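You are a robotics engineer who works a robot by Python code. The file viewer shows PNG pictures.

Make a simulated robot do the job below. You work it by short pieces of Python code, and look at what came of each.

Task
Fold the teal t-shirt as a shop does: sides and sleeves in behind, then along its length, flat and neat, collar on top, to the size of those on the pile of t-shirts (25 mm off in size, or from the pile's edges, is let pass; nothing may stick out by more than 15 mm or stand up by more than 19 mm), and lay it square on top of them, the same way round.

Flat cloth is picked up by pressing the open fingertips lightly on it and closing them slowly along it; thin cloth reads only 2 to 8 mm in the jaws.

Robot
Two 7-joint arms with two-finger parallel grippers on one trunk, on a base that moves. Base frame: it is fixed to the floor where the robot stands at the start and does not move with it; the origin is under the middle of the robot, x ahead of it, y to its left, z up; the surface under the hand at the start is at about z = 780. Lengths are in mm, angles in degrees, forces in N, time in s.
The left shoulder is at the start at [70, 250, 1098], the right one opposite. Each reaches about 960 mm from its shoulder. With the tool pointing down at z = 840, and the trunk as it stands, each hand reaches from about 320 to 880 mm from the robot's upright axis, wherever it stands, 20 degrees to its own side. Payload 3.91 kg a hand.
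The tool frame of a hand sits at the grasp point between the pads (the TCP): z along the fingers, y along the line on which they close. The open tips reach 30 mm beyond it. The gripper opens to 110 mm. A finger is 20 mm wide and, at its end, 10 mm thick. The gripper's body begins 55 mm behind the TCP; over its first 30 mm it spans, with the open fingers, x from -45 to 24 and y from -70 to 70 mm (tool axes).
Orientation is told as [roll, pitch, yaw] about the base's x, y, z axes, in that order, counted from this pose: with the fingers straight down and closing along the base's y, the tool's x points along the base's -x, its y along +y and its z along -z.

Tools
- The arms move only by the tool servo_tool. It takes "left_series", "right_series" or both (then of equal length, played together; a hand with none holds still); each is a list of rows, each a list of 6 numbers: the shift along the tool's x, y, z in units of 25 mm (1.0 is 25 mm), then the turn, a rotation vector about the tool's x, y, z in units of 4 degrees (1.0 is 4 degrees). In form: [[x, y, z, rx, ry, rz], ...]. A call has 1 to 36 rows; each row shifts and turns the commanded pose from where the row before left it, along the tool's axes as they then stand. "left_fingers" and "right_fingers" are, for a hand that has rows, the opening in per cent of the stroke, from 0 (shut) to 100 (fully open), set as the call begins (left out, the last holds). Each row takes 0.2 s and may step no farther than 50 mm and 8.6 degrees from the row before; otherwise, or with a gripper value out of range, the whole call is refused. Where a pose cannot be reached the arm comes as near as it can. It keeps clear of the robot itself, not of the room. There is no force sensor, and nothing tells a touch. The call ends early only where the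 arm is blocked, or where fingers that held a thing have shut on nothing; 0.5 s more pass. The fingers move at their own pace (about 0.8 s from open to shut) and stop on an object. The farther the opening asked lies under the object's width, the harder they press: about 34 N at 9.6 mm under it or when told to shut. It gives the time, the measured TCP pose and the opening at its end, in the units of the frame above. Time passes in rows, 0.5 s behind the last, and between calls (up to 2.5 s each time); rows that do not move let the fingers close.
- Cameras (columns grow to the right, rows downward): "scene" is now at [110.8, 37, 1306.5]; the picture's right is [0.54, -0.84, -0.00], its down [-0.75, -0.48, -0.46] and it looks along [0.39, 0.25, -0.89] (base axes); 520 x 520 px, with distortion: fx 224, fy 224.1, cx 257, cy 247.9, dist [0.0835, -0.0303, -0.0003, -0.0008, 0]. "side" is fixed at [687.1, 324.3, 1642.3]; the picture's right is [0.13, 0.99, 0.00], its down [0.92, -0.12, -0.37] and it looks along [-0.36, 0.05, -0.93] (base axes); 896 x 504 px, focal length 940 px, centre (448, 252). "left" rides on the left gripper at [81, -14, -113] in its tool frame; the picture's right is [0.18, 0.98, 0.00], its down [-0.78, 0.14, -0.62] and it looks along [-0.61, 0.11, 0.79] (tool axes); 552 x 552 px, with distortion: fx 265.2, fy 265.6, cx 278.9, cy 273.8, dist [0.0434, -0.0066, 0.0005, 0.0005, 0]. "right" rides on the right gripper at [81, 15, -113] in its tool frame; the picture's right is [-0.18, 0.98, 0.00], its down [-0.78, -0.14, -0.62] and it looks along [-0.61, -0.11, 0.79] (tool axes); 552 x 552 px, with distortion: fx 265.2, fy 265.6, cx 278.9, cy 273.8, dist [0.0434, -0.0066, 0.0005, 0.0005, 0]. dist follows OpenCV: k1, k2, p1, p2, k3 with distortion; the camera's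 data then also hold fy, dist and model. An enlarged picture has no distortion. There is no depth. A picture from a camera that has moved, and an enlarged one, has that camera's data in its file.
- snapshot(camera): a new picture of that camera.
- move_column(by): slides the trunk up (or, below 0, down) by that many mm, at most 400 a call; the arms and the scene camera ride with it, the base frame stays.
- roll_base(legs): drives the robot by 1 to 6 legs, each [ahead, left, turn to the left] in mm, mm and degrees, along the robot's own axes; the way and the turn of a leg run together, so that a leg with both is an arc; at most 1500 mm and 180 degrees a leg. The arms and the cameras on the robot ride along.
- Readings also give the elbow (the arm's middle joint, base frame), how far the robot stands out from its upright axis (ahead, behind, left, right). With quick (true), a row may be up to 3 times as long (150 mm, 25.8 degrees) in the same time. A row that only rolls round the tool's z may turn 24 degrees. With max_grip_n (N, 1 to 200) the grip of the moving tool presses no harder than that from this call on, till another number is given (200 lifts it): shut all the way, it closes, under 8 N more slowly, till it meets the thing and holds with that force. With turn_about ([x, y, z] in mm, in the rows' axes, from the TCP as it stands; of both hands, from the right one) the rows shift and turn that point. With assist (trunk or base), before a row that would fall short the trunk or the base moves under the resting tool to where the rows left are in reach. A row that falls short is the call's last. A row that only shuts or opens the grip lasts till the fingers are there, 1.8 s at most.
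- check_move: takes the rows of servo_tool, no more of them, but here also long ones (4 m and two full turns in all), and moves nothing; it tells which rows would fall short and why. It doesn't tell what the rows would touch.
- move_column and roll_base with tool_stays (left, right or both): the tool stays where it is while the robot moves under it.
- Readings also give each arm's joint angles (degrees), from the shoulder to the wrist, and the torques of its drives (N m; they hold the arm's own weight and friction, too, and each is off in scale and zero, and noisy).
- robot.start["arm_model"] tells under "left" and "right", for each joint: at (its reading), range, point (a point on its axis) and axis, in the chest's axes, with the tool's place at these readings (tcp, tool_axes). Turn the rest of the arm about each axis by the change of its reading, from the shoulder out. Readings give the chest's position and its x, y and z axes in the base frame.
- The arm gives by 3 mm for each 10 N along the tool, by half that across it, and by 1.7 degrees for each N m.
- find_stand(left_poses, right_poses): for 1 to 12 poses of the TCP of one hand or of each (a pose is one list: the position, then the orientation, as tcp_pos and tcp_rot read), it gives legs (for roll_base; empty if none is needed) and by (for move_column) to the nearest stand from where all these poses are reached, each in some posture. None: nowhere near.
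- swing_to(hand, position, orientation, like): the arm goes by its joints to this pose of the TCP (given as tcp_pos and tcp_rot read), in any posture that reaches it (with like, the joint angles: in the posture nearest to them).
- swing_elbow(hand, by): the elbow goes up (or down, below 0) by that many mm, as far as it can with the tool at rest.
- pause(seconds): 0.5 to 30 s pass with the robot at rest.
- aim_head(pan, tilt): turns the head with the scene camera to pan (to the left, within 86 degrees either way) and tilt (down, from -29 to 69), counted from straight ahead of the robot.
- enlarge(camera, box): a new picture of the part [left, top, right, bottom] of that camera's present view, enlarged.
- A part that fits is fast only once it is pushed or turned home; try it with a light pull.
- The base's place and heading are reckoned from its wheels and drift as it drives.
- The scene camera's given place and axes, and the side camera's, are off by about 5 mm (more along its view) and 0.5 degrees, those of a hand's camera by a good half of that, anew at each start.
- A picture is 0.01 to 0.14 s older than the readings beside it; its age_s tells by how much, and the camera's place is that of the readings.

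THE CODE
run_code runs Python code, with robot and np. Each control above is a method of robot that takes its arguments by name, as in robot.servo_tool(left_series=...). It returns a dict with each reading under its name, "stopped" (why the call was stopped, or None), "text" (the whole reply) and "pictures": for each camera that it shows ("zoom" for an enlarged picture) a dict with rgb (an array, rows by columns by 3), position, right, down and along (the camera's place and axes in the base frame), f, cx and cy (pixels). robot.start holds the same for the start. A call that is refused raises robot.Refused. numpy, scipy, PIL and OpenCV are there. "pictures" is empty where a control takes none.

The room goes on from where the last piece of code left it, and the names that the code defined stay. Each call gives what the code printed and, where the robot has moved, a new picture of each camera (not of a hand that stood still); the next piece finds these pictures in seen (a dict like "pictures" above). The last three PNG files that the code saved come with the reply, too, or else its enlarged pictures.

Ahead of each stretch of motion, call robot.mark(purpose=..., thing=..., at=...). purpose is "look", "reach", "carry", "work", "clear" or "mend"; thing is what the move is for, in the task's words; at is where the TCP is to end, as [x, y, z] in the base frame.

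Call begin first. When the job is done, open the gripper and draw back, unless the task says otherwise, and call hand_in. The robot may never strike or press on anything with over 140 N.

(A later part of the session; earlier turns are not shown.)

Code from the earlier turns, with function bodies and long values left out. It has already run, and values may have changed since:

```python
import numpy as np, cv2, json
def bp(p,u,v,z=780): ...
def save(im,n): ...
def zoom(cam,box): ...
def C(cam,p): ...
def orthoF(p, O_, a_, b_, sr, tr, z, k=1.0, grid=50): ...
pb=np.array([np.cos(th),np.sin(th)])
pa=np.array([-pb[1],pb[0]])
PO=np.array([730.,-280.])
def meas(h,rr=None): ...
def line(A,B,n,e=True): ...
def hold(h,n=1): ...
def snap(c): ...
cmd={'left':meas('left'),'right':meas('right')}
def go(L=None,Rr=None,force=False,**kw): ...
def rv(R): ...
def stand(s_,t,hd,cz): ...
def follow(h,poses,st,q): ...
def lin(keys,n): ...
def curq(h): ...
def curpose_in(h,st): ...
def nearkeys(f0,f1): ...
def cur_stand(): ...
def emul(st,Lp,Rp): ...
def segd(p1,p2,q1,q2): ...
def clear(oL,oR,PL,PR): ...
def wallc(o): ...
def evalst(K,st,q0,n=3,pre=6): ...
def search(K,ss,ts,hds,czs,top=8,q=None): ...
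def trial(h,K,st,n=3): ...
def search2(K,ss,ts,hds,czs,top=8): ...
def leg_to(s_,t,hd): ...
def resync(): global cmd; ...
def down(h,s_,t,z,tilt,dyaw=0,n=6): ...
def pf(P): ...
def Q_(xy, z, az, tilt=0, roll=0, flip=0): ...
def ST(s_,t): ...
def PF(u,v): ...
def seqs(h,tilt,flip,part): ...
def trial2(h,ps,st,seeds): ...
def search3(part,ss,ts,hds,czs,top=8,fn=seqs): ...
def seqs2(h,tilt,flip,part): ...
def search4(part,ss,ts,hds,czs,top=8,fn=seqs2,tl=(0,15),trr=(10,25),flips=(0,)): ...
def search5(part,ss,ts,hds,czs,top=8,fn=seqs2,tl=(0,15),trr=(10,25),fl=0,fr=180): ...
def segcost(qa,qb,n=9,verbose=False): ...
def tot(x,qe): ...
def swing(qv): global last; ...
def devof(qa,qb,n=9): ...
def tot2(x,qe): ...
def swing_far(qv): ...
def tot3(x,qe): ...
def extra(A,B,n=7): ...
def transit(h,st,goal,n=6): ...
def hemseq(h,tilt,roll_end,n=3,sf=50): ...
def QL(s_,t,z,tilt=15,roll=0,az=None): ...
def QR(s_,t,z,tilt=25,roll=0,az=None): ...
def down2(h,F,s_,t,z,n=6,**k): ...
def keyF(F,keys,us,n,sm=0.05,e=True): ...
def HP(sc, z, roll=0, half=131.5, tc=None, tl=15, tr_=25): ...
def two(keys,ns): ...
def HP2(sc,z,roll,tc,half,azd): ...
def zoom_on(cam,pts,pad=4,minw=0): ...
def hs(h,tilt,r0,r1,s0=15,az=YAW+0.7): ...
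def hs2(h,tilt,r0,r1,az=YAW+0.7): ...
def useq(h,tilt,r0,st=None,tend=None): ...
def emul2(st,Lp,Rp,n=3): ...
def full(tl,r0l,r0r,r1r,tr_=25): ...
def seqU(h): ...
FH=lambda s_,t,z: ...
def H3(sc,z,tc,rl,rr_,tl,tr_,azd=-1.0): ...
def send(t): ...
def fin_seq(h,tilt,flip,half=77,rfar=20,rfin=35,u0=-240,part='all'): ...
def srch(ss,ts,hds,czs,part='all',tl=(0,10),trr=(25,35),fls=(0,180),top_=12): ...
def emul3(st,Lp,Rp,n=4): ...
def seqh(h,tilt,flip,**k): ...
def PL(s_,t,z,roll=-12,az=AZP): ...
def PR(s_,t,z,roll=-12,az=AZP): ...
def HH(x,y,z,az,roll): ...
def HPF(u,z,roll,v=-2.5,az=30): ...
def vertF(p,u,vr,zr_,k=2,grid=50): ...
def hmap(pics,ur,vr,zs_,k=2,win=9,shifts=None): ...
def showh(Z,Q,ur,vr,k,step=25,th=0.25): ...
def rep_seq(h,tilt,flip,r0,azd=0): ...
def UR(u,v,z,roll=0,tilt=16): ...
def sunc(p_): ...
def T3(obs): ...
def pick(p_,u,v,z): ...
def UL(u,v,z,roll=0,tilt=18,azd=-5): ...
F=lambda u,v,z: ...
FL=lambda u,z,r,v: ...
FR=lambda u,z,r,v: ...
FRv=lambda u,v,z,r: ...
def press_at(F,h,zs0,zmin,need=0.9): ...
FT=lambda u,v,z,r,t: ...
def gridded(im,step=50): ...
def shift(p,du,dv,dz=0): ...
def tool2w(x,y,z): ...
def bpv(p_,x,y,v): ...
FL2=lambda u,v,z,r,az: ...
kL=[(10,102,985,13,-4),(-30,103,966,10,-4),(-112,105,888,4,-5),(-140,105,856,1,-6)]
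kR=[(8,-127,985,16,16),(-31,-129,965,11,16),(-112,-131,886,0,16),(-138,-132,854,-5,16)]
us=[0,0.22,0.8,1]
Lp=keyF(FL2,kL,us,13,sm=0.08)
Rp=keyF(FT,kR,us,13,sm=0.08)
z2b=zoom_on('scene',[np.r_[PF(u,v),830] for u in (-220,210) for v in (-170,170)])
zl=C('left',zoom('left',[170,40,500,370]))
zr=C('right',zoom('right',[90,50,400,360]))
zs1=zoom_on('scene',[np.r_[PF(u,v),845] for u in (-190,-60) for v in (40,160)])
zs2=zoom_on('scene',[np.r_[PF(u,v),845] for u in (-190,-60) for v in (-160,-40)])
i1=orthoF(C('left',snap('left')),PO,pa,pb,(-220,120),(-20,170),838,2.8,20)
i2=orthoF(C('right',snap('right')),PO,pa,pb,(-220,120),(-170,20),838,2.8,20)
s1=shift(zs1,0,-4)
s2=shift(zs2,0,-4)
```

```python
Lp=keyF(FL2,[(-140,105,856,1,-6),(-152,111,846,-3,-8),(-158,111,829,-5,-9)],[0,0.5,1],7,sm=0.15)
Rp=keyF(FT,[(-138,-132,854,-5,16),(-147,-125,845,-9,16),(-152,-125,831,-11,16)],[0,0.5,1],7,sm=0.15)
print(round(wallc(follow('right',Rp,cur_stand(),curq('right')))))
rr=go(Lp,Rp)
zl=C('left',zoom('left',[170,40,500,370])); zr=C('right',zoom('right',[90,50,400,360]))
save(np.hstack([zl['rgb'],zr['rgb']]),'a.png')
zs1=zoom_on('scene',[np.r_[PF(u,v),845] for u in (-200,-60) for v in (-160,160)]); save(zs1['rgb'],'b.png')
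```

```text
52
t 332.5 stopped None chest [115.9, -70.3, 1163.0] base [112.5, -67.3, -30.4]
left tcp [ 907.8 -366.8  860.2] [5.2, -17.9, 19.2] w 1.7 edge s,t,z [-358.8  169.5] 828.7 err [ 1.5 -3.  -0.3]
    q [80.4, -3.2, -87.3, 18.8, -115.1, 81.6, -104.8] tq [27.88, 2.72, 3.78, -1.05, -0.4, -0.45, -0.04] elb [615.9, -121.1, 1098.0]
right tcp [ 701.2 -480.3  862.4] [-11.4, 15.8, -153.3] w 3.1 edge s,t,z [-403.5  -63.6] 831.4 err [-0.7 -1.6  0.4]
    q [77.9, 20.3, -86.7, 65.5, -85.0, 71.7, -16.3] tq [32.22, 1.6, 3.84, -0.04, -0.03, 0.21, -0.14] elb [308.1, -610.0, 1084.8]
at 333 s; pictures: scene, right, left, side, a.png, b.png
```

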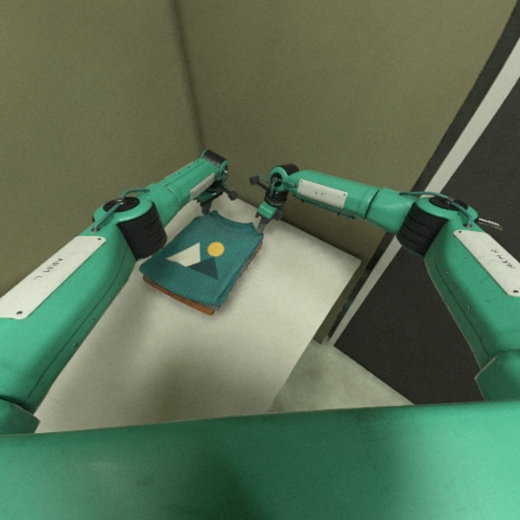

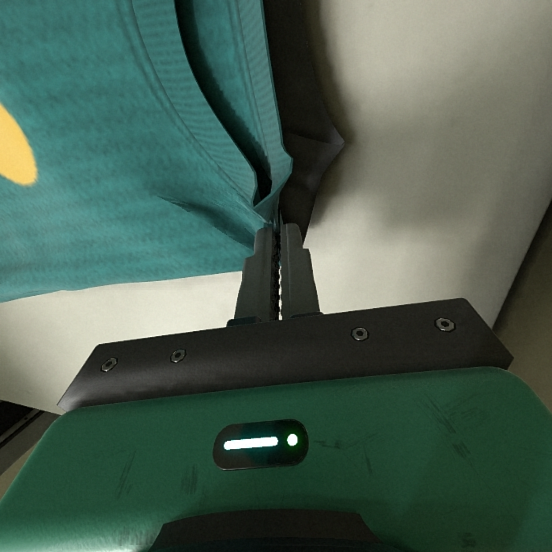

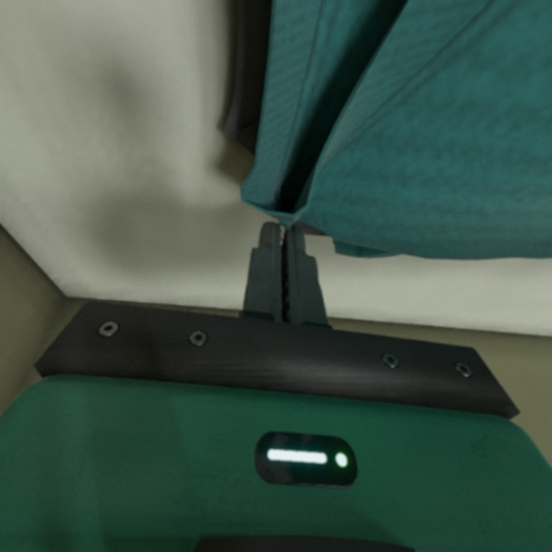

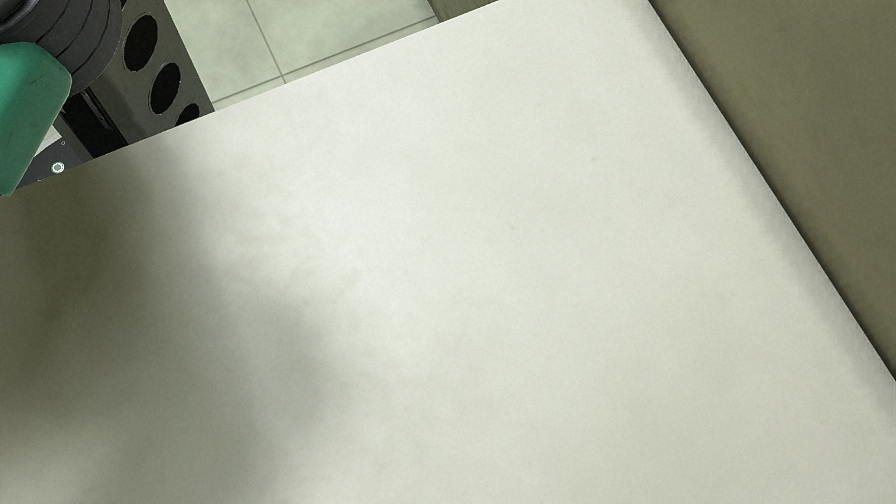

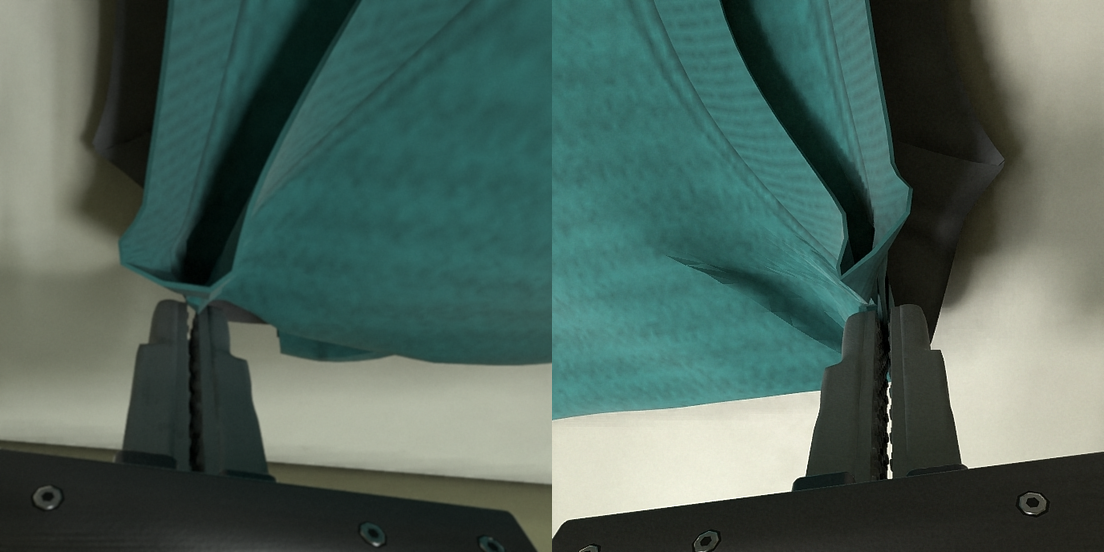

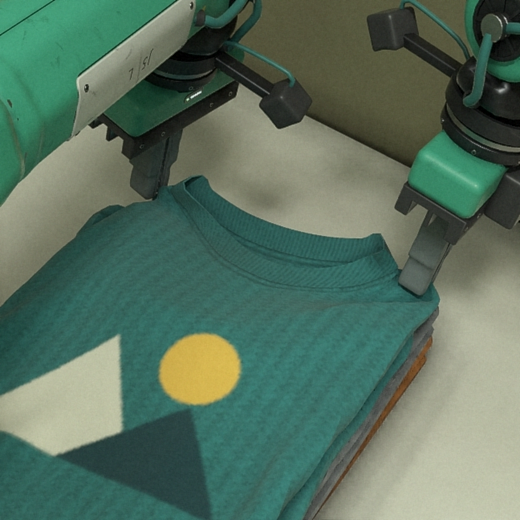

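```python
robot.mark(purpose='clear',thing='teal t-shirt (shoulders)',at=[float(x) for x in UR(-150,-118,935,0)[0]])
Lp=hold('left',2)+line(cmd['left'],UL(-160,112,838,-5,18,-9),3,False)
Rp=line(cmd['right'],UR(-166,-125,832,-9),2,False)+line(UR(-166,-125,832,-9),UR(-184,-125,831,-6),3,False)
print(round(wallc(follow('right',Rp,cur_stand(),curq('right')))))
go(Lp,Rp,lf=16,rf=26,quiet=True)
Lp=keyF(FL2,[(-160,112,838,-5,-9),(-156,112,870,-3,-8),(-120,120,950,4,-5)],[0,0.3,1],8,sm=0.1)
Rp=keyF(FT,[(-184,-125,831,-6,16),(-186,-125,865,-4,16),(-150,-120,950,4,16)],[0,0.3,1],8,sm=0.1)
rr=go(Lp,Rp)
zs1=zoom_on('scene',[np.r_[PF(u,v),845] for u in (-200,-60) for v in (-160,160)]); save(zs1['rgb'],'b.png')
z2b=zoom_on('scene',[np.r_[PF(u,v),830] for u in (-220,210) for v in (-170,170)])
save(orthoF(z2b,PO,pa,pb,(-230,220),(-190,190),835,2.2,20),'a.png')
```

```text
38
t 336.7 stopped None chest [116.3, -70.0, 1161.4] base [112.5, -67.3, -30.4]
left tcp [ 894.1 -322.6  981.5] [-4.3, -18.1, 26.3] w 17.7 edge s,t,z [-317.5  170. ] 950.0 err [ 0.9 -0.8 -0. ]
    q [87.5, 17.6, -84.0, 57.4, -113.4, 90.4, -85.2] tq [27.27, 2.63, 7.36, -0.5, -0.27, -0.16, -0.01] elb [683.0, 7.1, 1147.0]
right tcp [ 700.5 -467.4  981.5] [4.1, 16.1, -149.2] w 28.2 edge s,t,z [-398.9  -58.6] 950.0 err [-0.6 -0.1 -0. ]
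    q [90.3, 22.7, -89.7, 79.2, -93.0, 74.0, -3.6] tq [32.19, 0.87, 5.13, -1.63, -0.07, -0.04, -0.17] elb [303.0, -625.8, 1164.0]
at 337 s; pictures: scene, right, left, side, b.png, a.png
```

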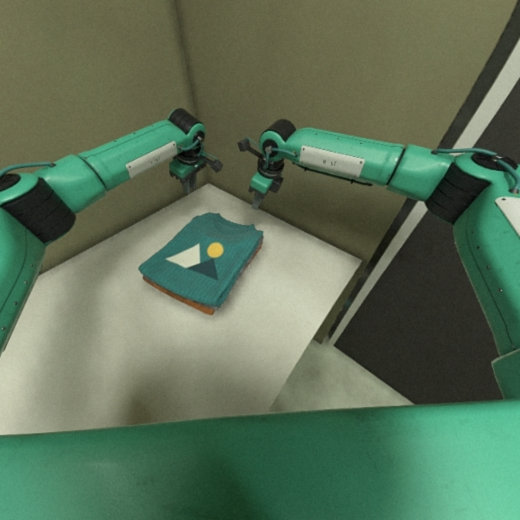

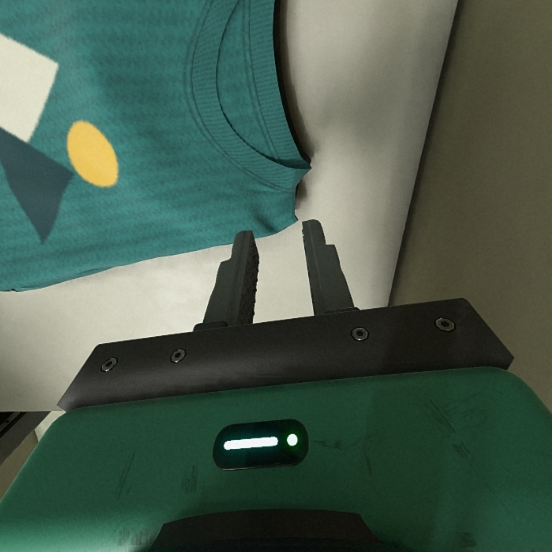

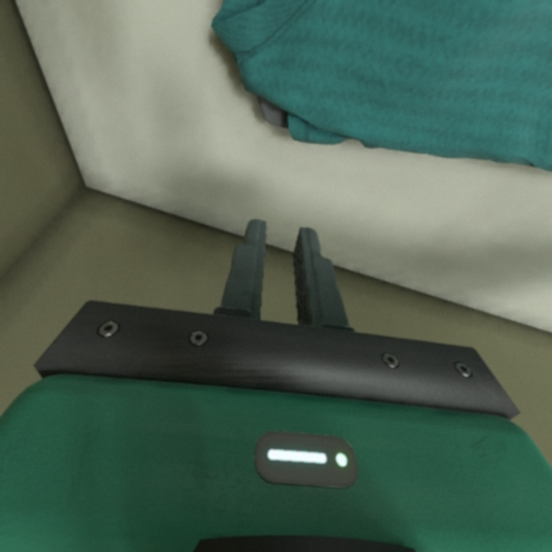

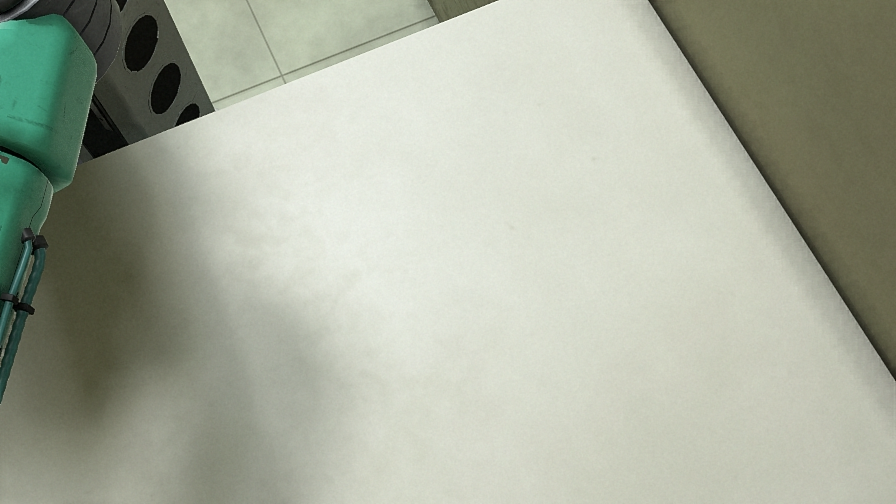

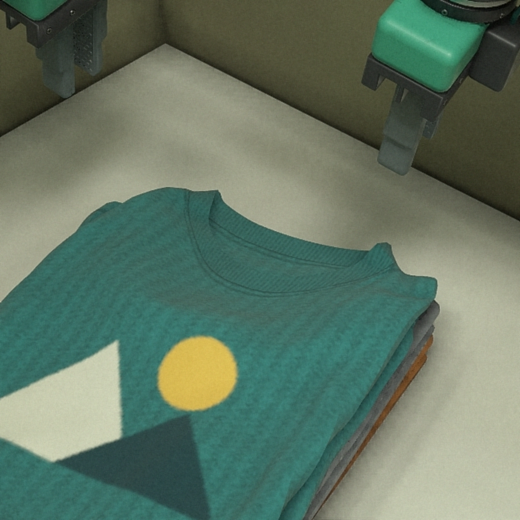

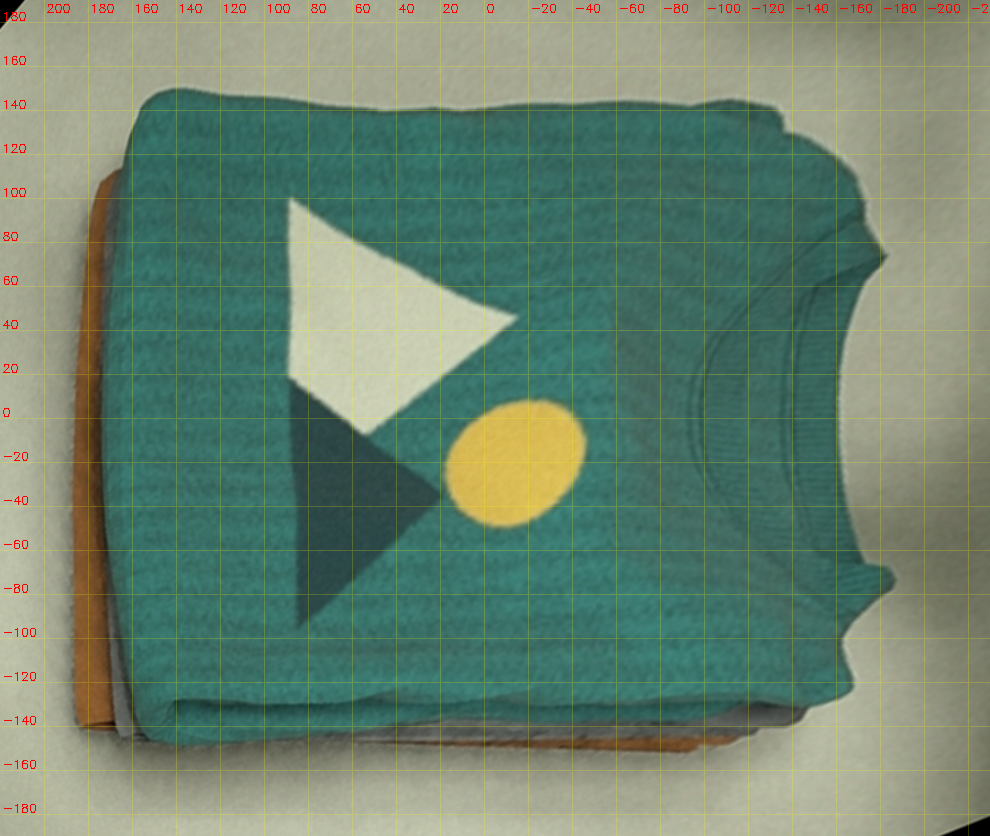

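```python
R1=C('right',zoom('right',[0,0,330,330])); L1=C('left',zoom('left',[200,0,552,352]))
S1_=zoom_on('scene',[np.r_[PF(u,v),840] for u in (-190,110) for v in (-150,150)])
print('sun',T3([sunc(R1),sunc(S1_)]) if False else '')
i1=orthoF(R1,PO,pa,pb,(-210,190),(-170,170),842,1.9,20); i2=orthoF(S1_,PO,pa,pb,(-210,190),(-170,170),842,1.9,20); i3=orthoF(L1,PO,pa,pb,(-210,190),(-170,170),842,1.9,20)
save(np.hstack([i1,i2]),'a.png'); save(i3,'b.png')
Sc=shift(S1_,0,-4)
zsr=np.arange(816,880,1.5)
Z,Q=hmap([R1,Sc],(-180,140),(-140,60),zsr,k=1.5,win=8); showh(Z,Q,(-180,140),(-140,60),1.5,20,0.25)
Z,Q=hmap([L1,Sc],(-180,140),(20,140),zsr,k=1.5,win=8); showh(Z,Q,(-180,140),(20,140),1.5,20,0.25)
```

```text
sun 
      130  110   90   70   50   30   10  -10  -30  -50  -70  -90 -110 -130 -150 -170
  50    .    .    .    .    .  843  846  852  862  864  859    .  837  835    .  820
  30    .    .    .  816    .  844  849  852  864  841  817  838  837    .  826  819
  10    .    .    .  835  841  846  849  853  865  838    .  838    .  832  826  819
 -10    .    .  826  840  841  846  849  859  864  861    .  840  853  874  826  820
 -30    .    .    .  840  843  846  846  862  864  856  832  838  838    .  826  820
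 -50    .    .  843  843  849  846  846  861  862  826  831  826  838    .  817  834
 -70  822  841  843  844  849  847  847  847  855  855  850  829  829  838  835  834
 -90  822  841  841  843  841  844  844  846  874  826  852  828  829  829  837    .
-110  828  843  843  843  877  879  844  846  847  847  870  825  849  829    .    .
-130  826  847  847  844  867  877  876  832  873  873  853  873  828  876  823  816
      130  110   90   70   50   30   10  -10  -30  -50  -70  -90 -110 -130 -150 -170
 130    .    .    .  850  850  853  855  856  856  858  855  855  844  841  831  831
 110    .    .    .    .  852  855  856  856  858  859  858  861  838    .  831  832
  90    .    .    .    .  819  852  855  826  861  862  861  861  837  831  820  831
  70    .    .    .    .    .  825  852  859  867  865  862  861  855    .  817  871
  50    .    .    .    .    .    .  832  832  865  865  847    .  856    .    .    .
  30    .    .    .    .    .    .    .    .    .    .    .    .    .    .    .    .
at 337 s; pictures: a.png, b.png
```

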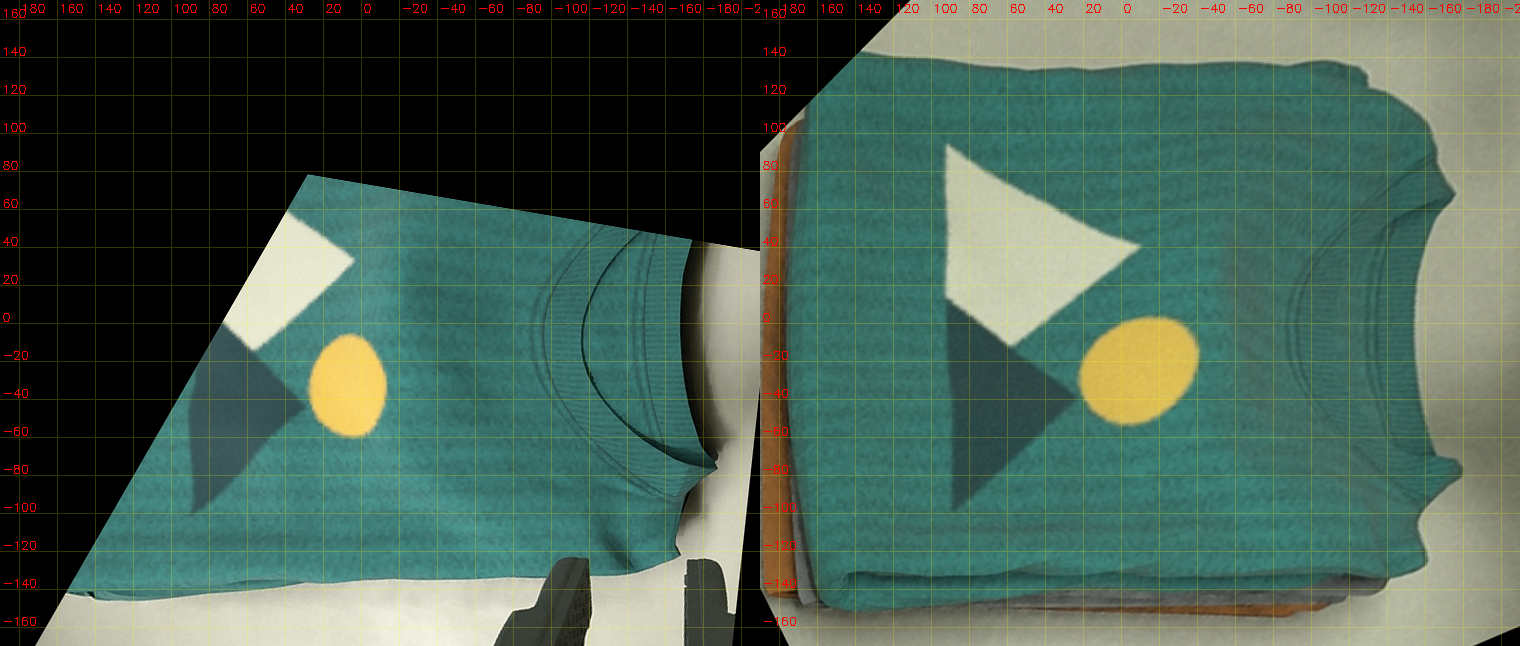

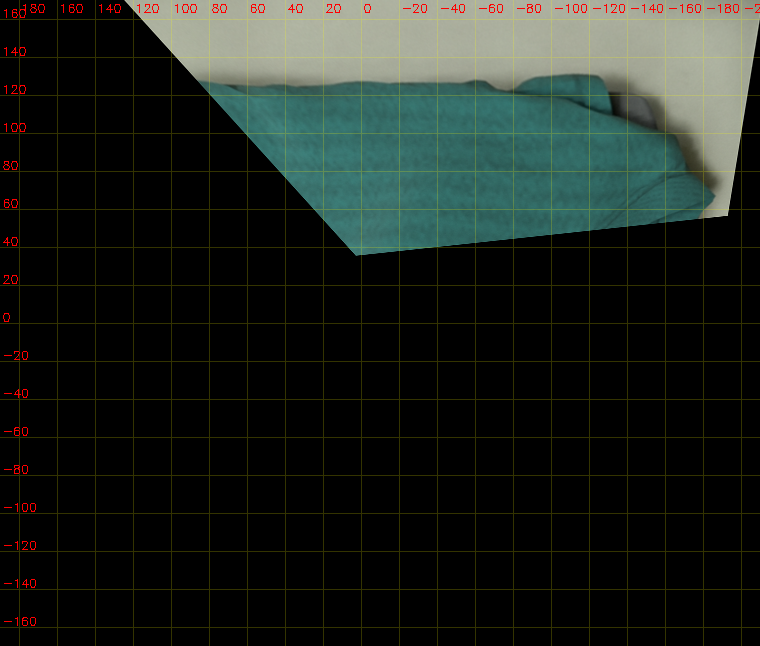

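```python
Lp=line(cmd['left'],UL(40,235,1010,14,18,-4),10)
Rp=line(cmd['right'],UR(-55,-5,985,4,16),10)
robot.mark(purpose='reach',thing='teal t-shirt (hump on the chest)',at=[float(x) for x in UR(-40,-10,870)[0]])
rr=go(Lp,Rp,rf=0)
R2=C('right',zoom('right',[40,0,400,360])); L2=C('left',zoom('left',[30,0,390,360]))
zsr=np.arange(816,880,1.0)
Z,Q=hmap([R1,R2],(-180,140),(-140,60),zsr,k=1.5,win=7); showh(Z,Q,(-180,140),(-140,60),1.5,20,0.25)
Z,Q=hmap([L1,R2],(-180,140),(20,140),zsr,k=1.5,win=7); showh(Z,Q,(-180,140),(20,140),1.5,20,0.25)
Z,Q=hmap([Sc,R2],(-180,180),(-140,140),zsr,k=1.5,win=7); showh(Z,Q,(-180,180),(-140,140),1.5,20,0.25)
save(np.hstack([R2['rgb'],L2['rgb']]),'a.png')
```

```text
t 339.9 stopped None chest [116.8, -68.5, 1161.3] base [112.5, -67.3, -30.3]
left tcp [ 911.5 -121.  1040.1] [-14.8, -17.4, 30.7] w 17.7 edge s,t,z [-135.4  246.9] 1009.4 err [ 1.1 -0.1 -0.6]
    q [88.1, 49.4, -78.6, 88.0, -110.9, 87.3, -84.3] tq [21.24, 3.14, 8.73, -1.04, -0.39, -0.53, -0.1] elb [682.0, 225.9, 1156.0]
right tcp [ 752.8 -328.  1016.4] [4.1, 16.0, -149.2] w 0.0 edge s,t,z [-281.2   32.4] 984.9 err [-0.4 -0.4 -0.1]
    q [93.2, 5.7, -88.7, 70.7, -93.1, 76.8, 5.1] tq [33.29, 0.93, 4.89, -2.08, -0.1, 0.04, -0.17] elb [381.0, -536.8, 1184.0]
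      130  110   90   70   50   30   10  -10  -30  -50  -70  -90 -110 -130 -150 -170
  50    .    .    .    .  832  837  843  828  857  854  847  839  831  827  820    .
  30    .    .    .    .    .  842  846  852  860  854  842  832  830  828  820  817
  10    .    .    .  835  839  841  845  854  860  850  839  834  831  823  820  818
 -10    .    .  816  835  838  842  846  853  861  860  838  835  833  823  820  819
 -30    .    .    .  816  840  843  844  859  868    .  872  835  832  825  821  819
 -50    .    .  841  842  845  844  844  845    .    .    .  838  834  820  822  820
 -70    .  838  840  840  843  843  843    .    .    .    .  843  838  832  827  833
 -90    .  839  839  838  840  841    .    .    .    .    .  850  845  835  831  816
-110  840  841  840  841  842  844  879  879    .  832    .  849  846  839  830  872
-130    .  836  837  840  847    .  842  846  875  873  878  839  839  835  827  826
      130  110   90   70   50   30   10  -10  -30  -50  -70  -90 -110 -130 -150 -170
 130    .    .  816  818  819  822  823  819    .  816  817  823  824  819  816  837
 110    .    .    .    .  877  830  832  824  831  831  829  830  823  821  816  863
  90    .    .    .    .  818  820  821  824  879  879  879  824  818  816  816  879
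  70    .    .    .    .    .  816  820  874  876  816  826  879  874  864  879    .
  50    .    .    .    .    .    .  816  828  839    .  879  879  846    .    .    .
  30    .    .    .    .    .    .    .    .    .    .    .    .    .    .    .    .
      170  150  130  110   90   70   50   30   10  -10  -30  -50  -70  -90 -110 -130 -150 -170
 130    .    .  852  849  842  840  839  840  836  837  840  841  843  830  834  837  826  835
 110    .  852  871  821  866  862  864  866  823  868  869  871  871  852  834  842  839  838
  90  831  825  825  840  839  838  839  844  826  867  868  867  840  824  866  827  834  835
  70  832  823  823  839  839  838  839  841  844  865  870  870  868  866  844  819    .  825
  50  831  841  870  838  840  840  841  842  845  831  857  871  855    .    .    .  820  827
  30  829  855  869  837  839  839  843  844  847  872  840  830  855  851    .    .  831  823
  10  828  822  850  849  837  838  837  816  827  853  862  828    .  843    .  839  821  822
 -10  828  822  834  848  839  839  840  821  844  858  864  847    .  841    .  829  829  821
 -30  829  824  864  836  841  840  842  845  848  863  861  848  872  839    .  819  828  822
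 -50  830  840  853  839  844    .  827  846  846  878    .    .    .    .  838  841  818  837
 -70  831  829  867  838  843  828  826  842  846    .    .    .    .  821  819  853  817  834
 -90  830  829  829  851  842  826  825  854    .    .    .    .    .  820  837  818  836  862
-110  830  874  818  842  843  842  866  819  871  873    .  869    .  873  820  845  872  835
-130  830  839  841  840  840  842  846  848  835  836  848  841  842  850  848  845  823  823
at 340 s; pictures: scene, right, left, side, a.png
```

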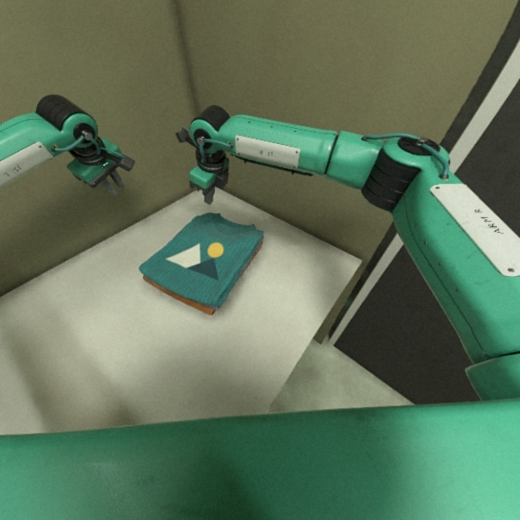

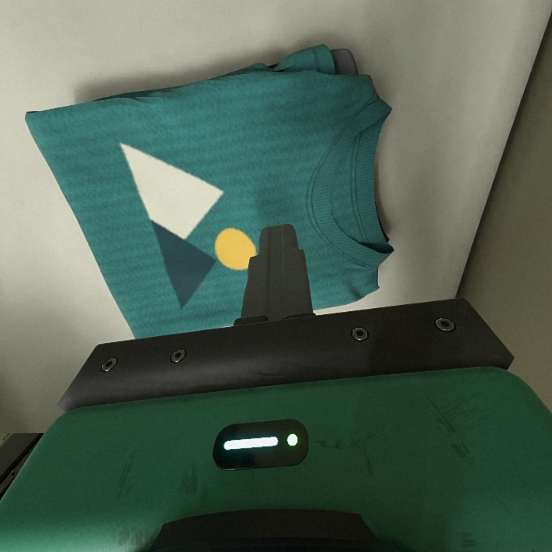

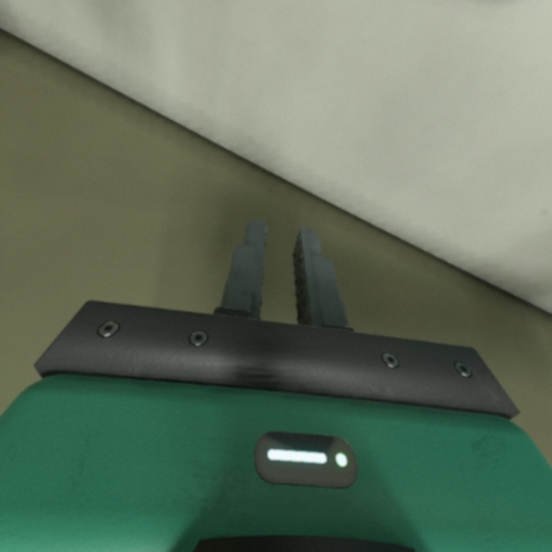

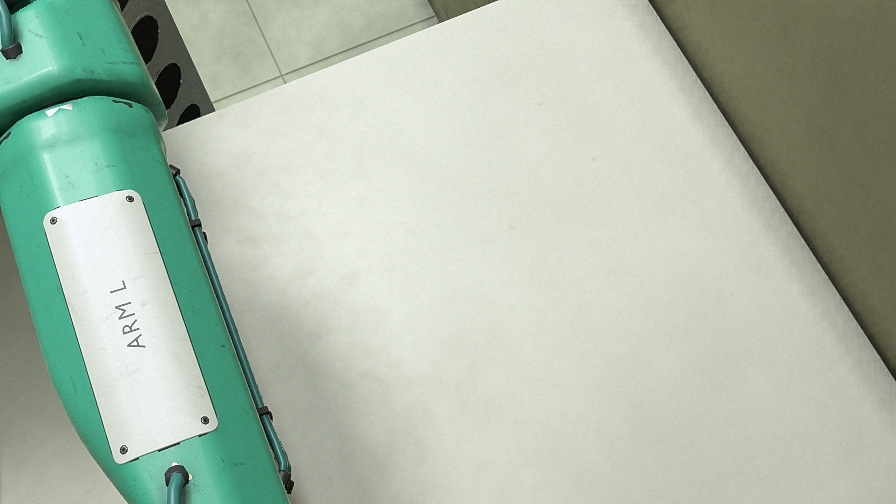

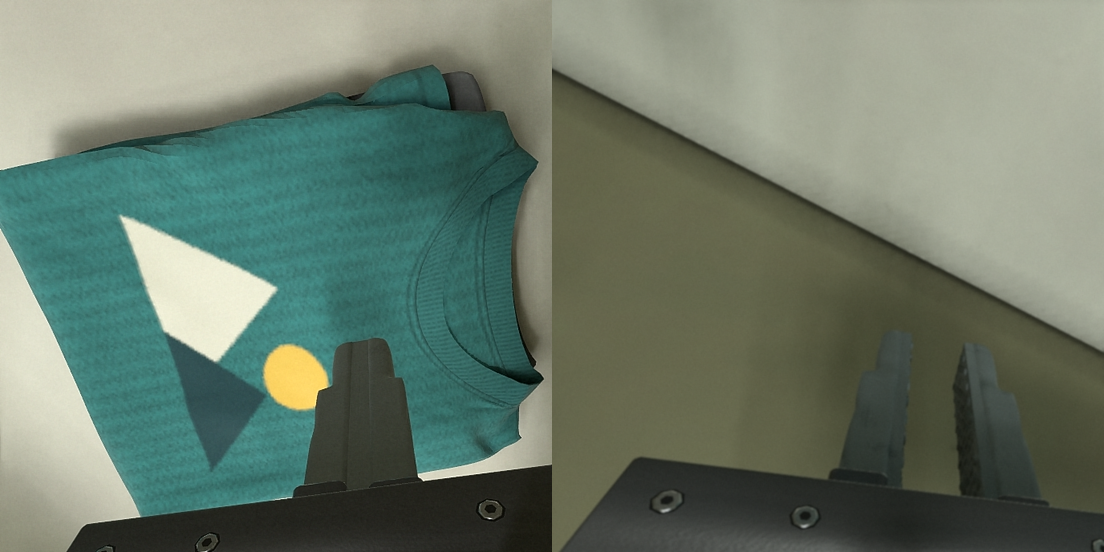

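```python
R2f=C('right',snap('right'))
R2b=C('right',zoom('right',[190,10,420,240]))
save(orthoF(R2f,PO,pa,pb,(-220,200),(-170,180),836,2.4,20),'a.png')
save(orthoF(R2b,PO,pa,pb,(-210,20),(30,170),832,4.5,20),'b.png'); print(pf(R2f['position']),R2f['position'][2])
```

```text
[-58.1  43.5] 1146.94232
at 340 s; pictures: a.png, b.png
```

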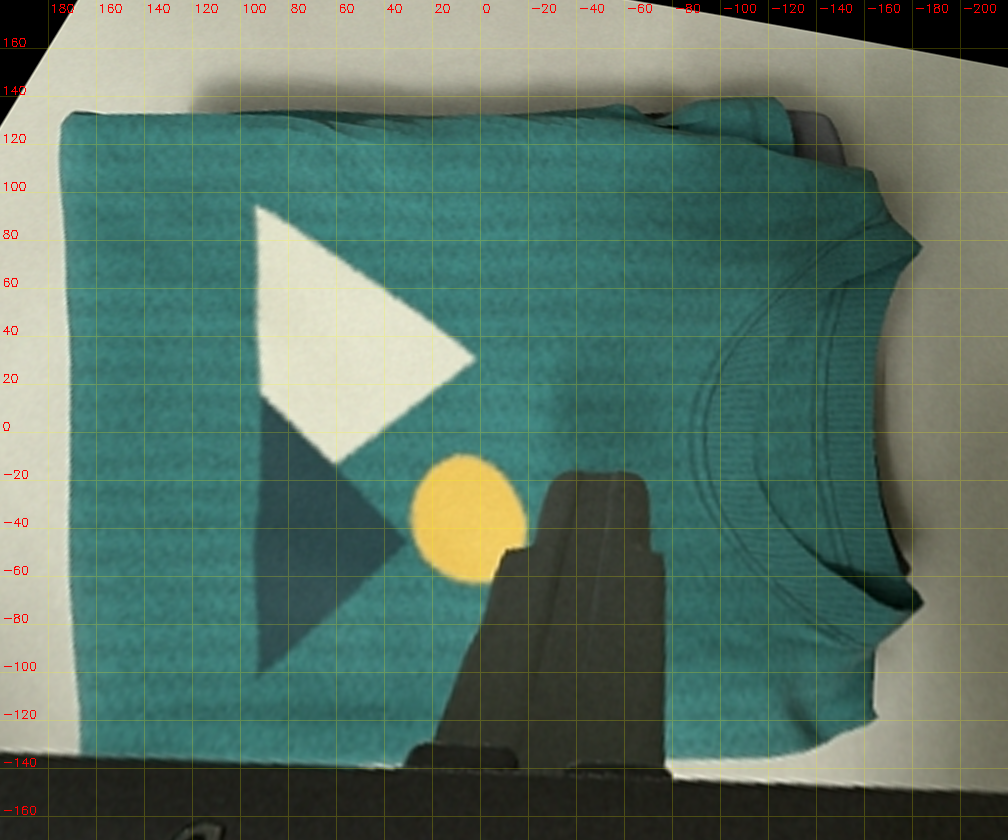

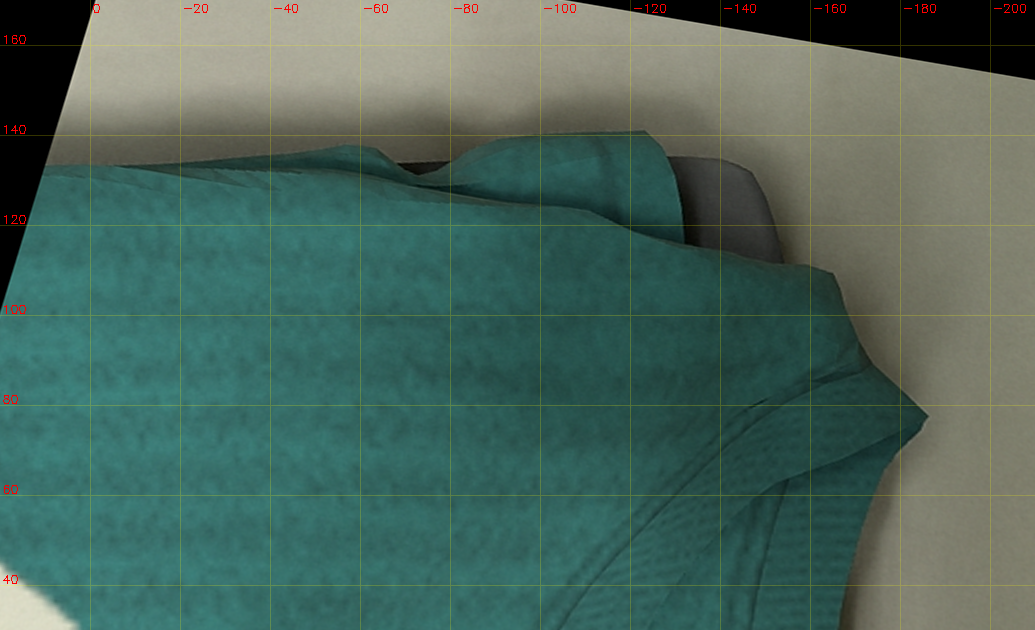

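```python
robot.mark(purpose='work',thing='teal t-shirt (pat the chest flat)',at=[float(x) for x in UR(-32,-28,833,0,6)[0]])
P=line(cmd['right'],UR(-32,-28,868,0,6),6)+line(UR(-32,-28,868,0,6),UR(-32,-28,834,0,6),5)
rr=go(None,P,quiet=True); print('err',meas('right',rr)[0]-cmd['right'][0])
za=C('right',zoom('right',[130,80,430,380])); sa=zoom_on('scene',[np.r_[PF(u,v),845] for u in (-130,70) for v in (-110,110)])
save(np.hstack([za['rgb'],cv2.resize(sa['rgb'],(552,552))]),'a.png')
```

```text
err [ 0.3 -0.1  0.2]
at 342 s; pictures: scene, right, side, a.png
```

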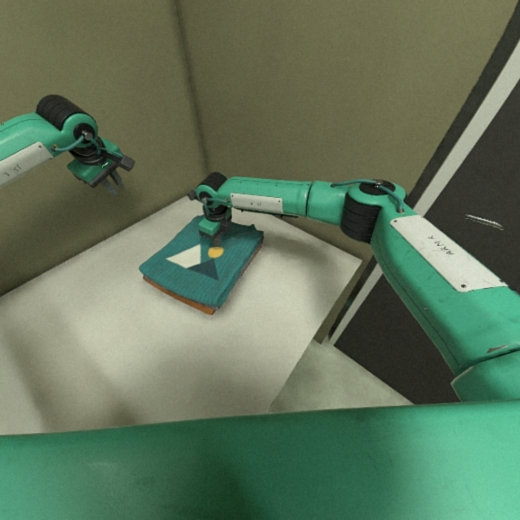

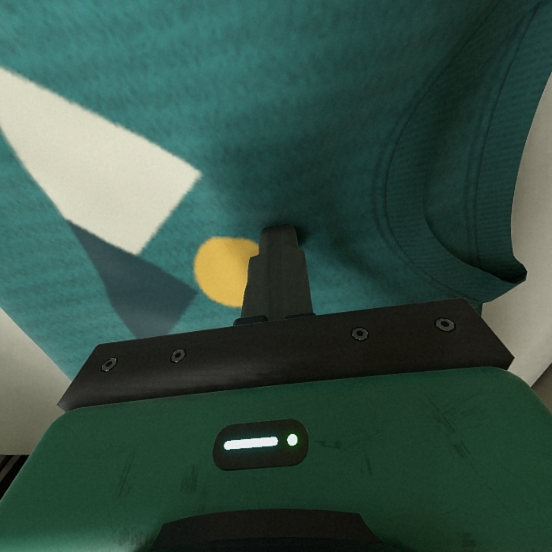

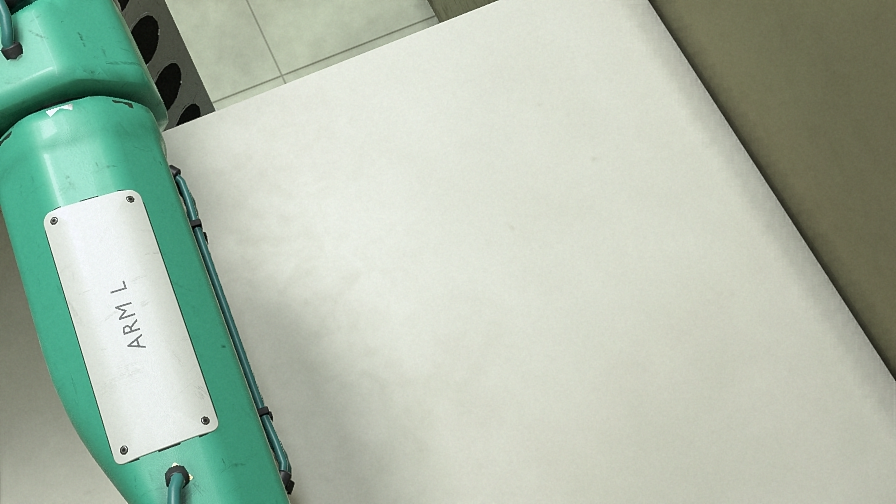

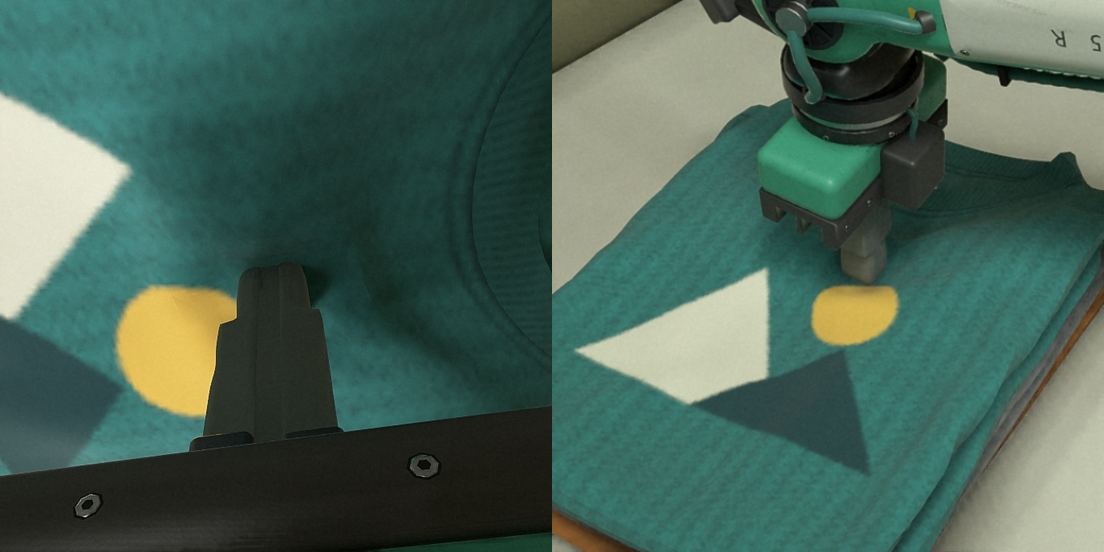

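```python
z,e=press_at(lambda z:UR(-32,-28,z,0,6),'right',834,824,need=1.0); print(z,e)
def pat(u0,v0,z0,u1,v1,z1,zt=866,tilt=6,n=8):
    return keyF(FT,[(u0,v0,z0,0,tilt),(u0,v0,zt-6,0,tilt),((u0+u1)/2,(v0+v1)/2,zt+2,0,tilt),(u1,v1,zt-6,0,tilt),(u1,v1,z1,0,tilt)],[0,0.3,0.47,0.64,1],n,sm=0.03)
rr=go(None,pat(-32,-28,z,-33,8,z,n=9),quiet=True); print('err',meas('right',rr)[0]-cmd['right'][0])
rr=go(None,pat(-33,8,z,-35,44,z+1,n=9),quiet=True); print('err',meas('right',rr)[0]-cmd['right'][0])
P=keyF(FT,[(-35,44,z+1,0,6),(-35,44,865,0,6),(-70,10,945,2,14)],[0,0.33,1],8,sm=0.1)
robot.mark(purpose='clear',thing='teal t-shirt',at=[float(x) for x in P[-1][0]])
rr=go(None,P,quiet=True)
R3=C('right',zoom('right',[40,0,400,360])); S3=shift(zoom_on('scene',[np.r_[PF(u,v),840] for u in (-190,110) for v in (-150,150)]),0,-4)
save(np.hstack([R3['rgb'],cv2.resize(S3['rgb'],(552,552))]),'a.png')
Z,Q=hmap([S3,R3],(-180,100),(-100,140),zsr,k=1.5,win=7); showh(Z,Q,(-180,100),(-100,140),1.5,20,0.25)
for A_,B_ in ((R2,Sc),(R3,S3)):
    print(T3([(A_,*sunc(A_)[0]),(B_,*sunc(B_)[0])]))
```

```text
830.3999999999999 1.3190585062753826
err [ 0.3 -0.2  0.8]
err [-0.  -0.5  0.6]
       90   70   50   30   10  -10  -30  -50  -70  -90 -110 -130 -150 -170
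 130  842  840  839  840  837  838  841  841  842  830  854  836  824  834
 110  864  860  863  865  867  867  869  870  871  851  866    .  826  836
  90  838  837  838  878  826  828  866  865  851  816  832  829    .  834
  70  839  837  838  839  842  825  877  864  864  831  844    .    .  825
  50  839  839  840  840  840  826  850  875  875    .  837    .  821  826
  30  838  838    .  839  840  875  875  861  859  845    .  829  830  823
  10  836  837  829  819  822  865  855  824  847  838  838  838  829  821
 -10  838  838  838  838  838  852  853    .    .  836  839  828  828  820
 -30  839  839  839  842  843  855  855    .    .  836    .    .  828  823
 -50  843  843  828  843  844  844  855    .    .    .  837  820    .  837
 -70  842  816  816  842  845    .  879    .    .    .    .  851  818  816
 -90  842  828  828  828  828  856  878  877  853    .  838  830  836    .
(array([  0.5, -33.4, 851.8]), array([2.5, 2.5]))
(array([  0.6, -33.6, 847. ]), array([1.8, 1.8]))
at 350 s; pictures: scene, right, side, a.png
```

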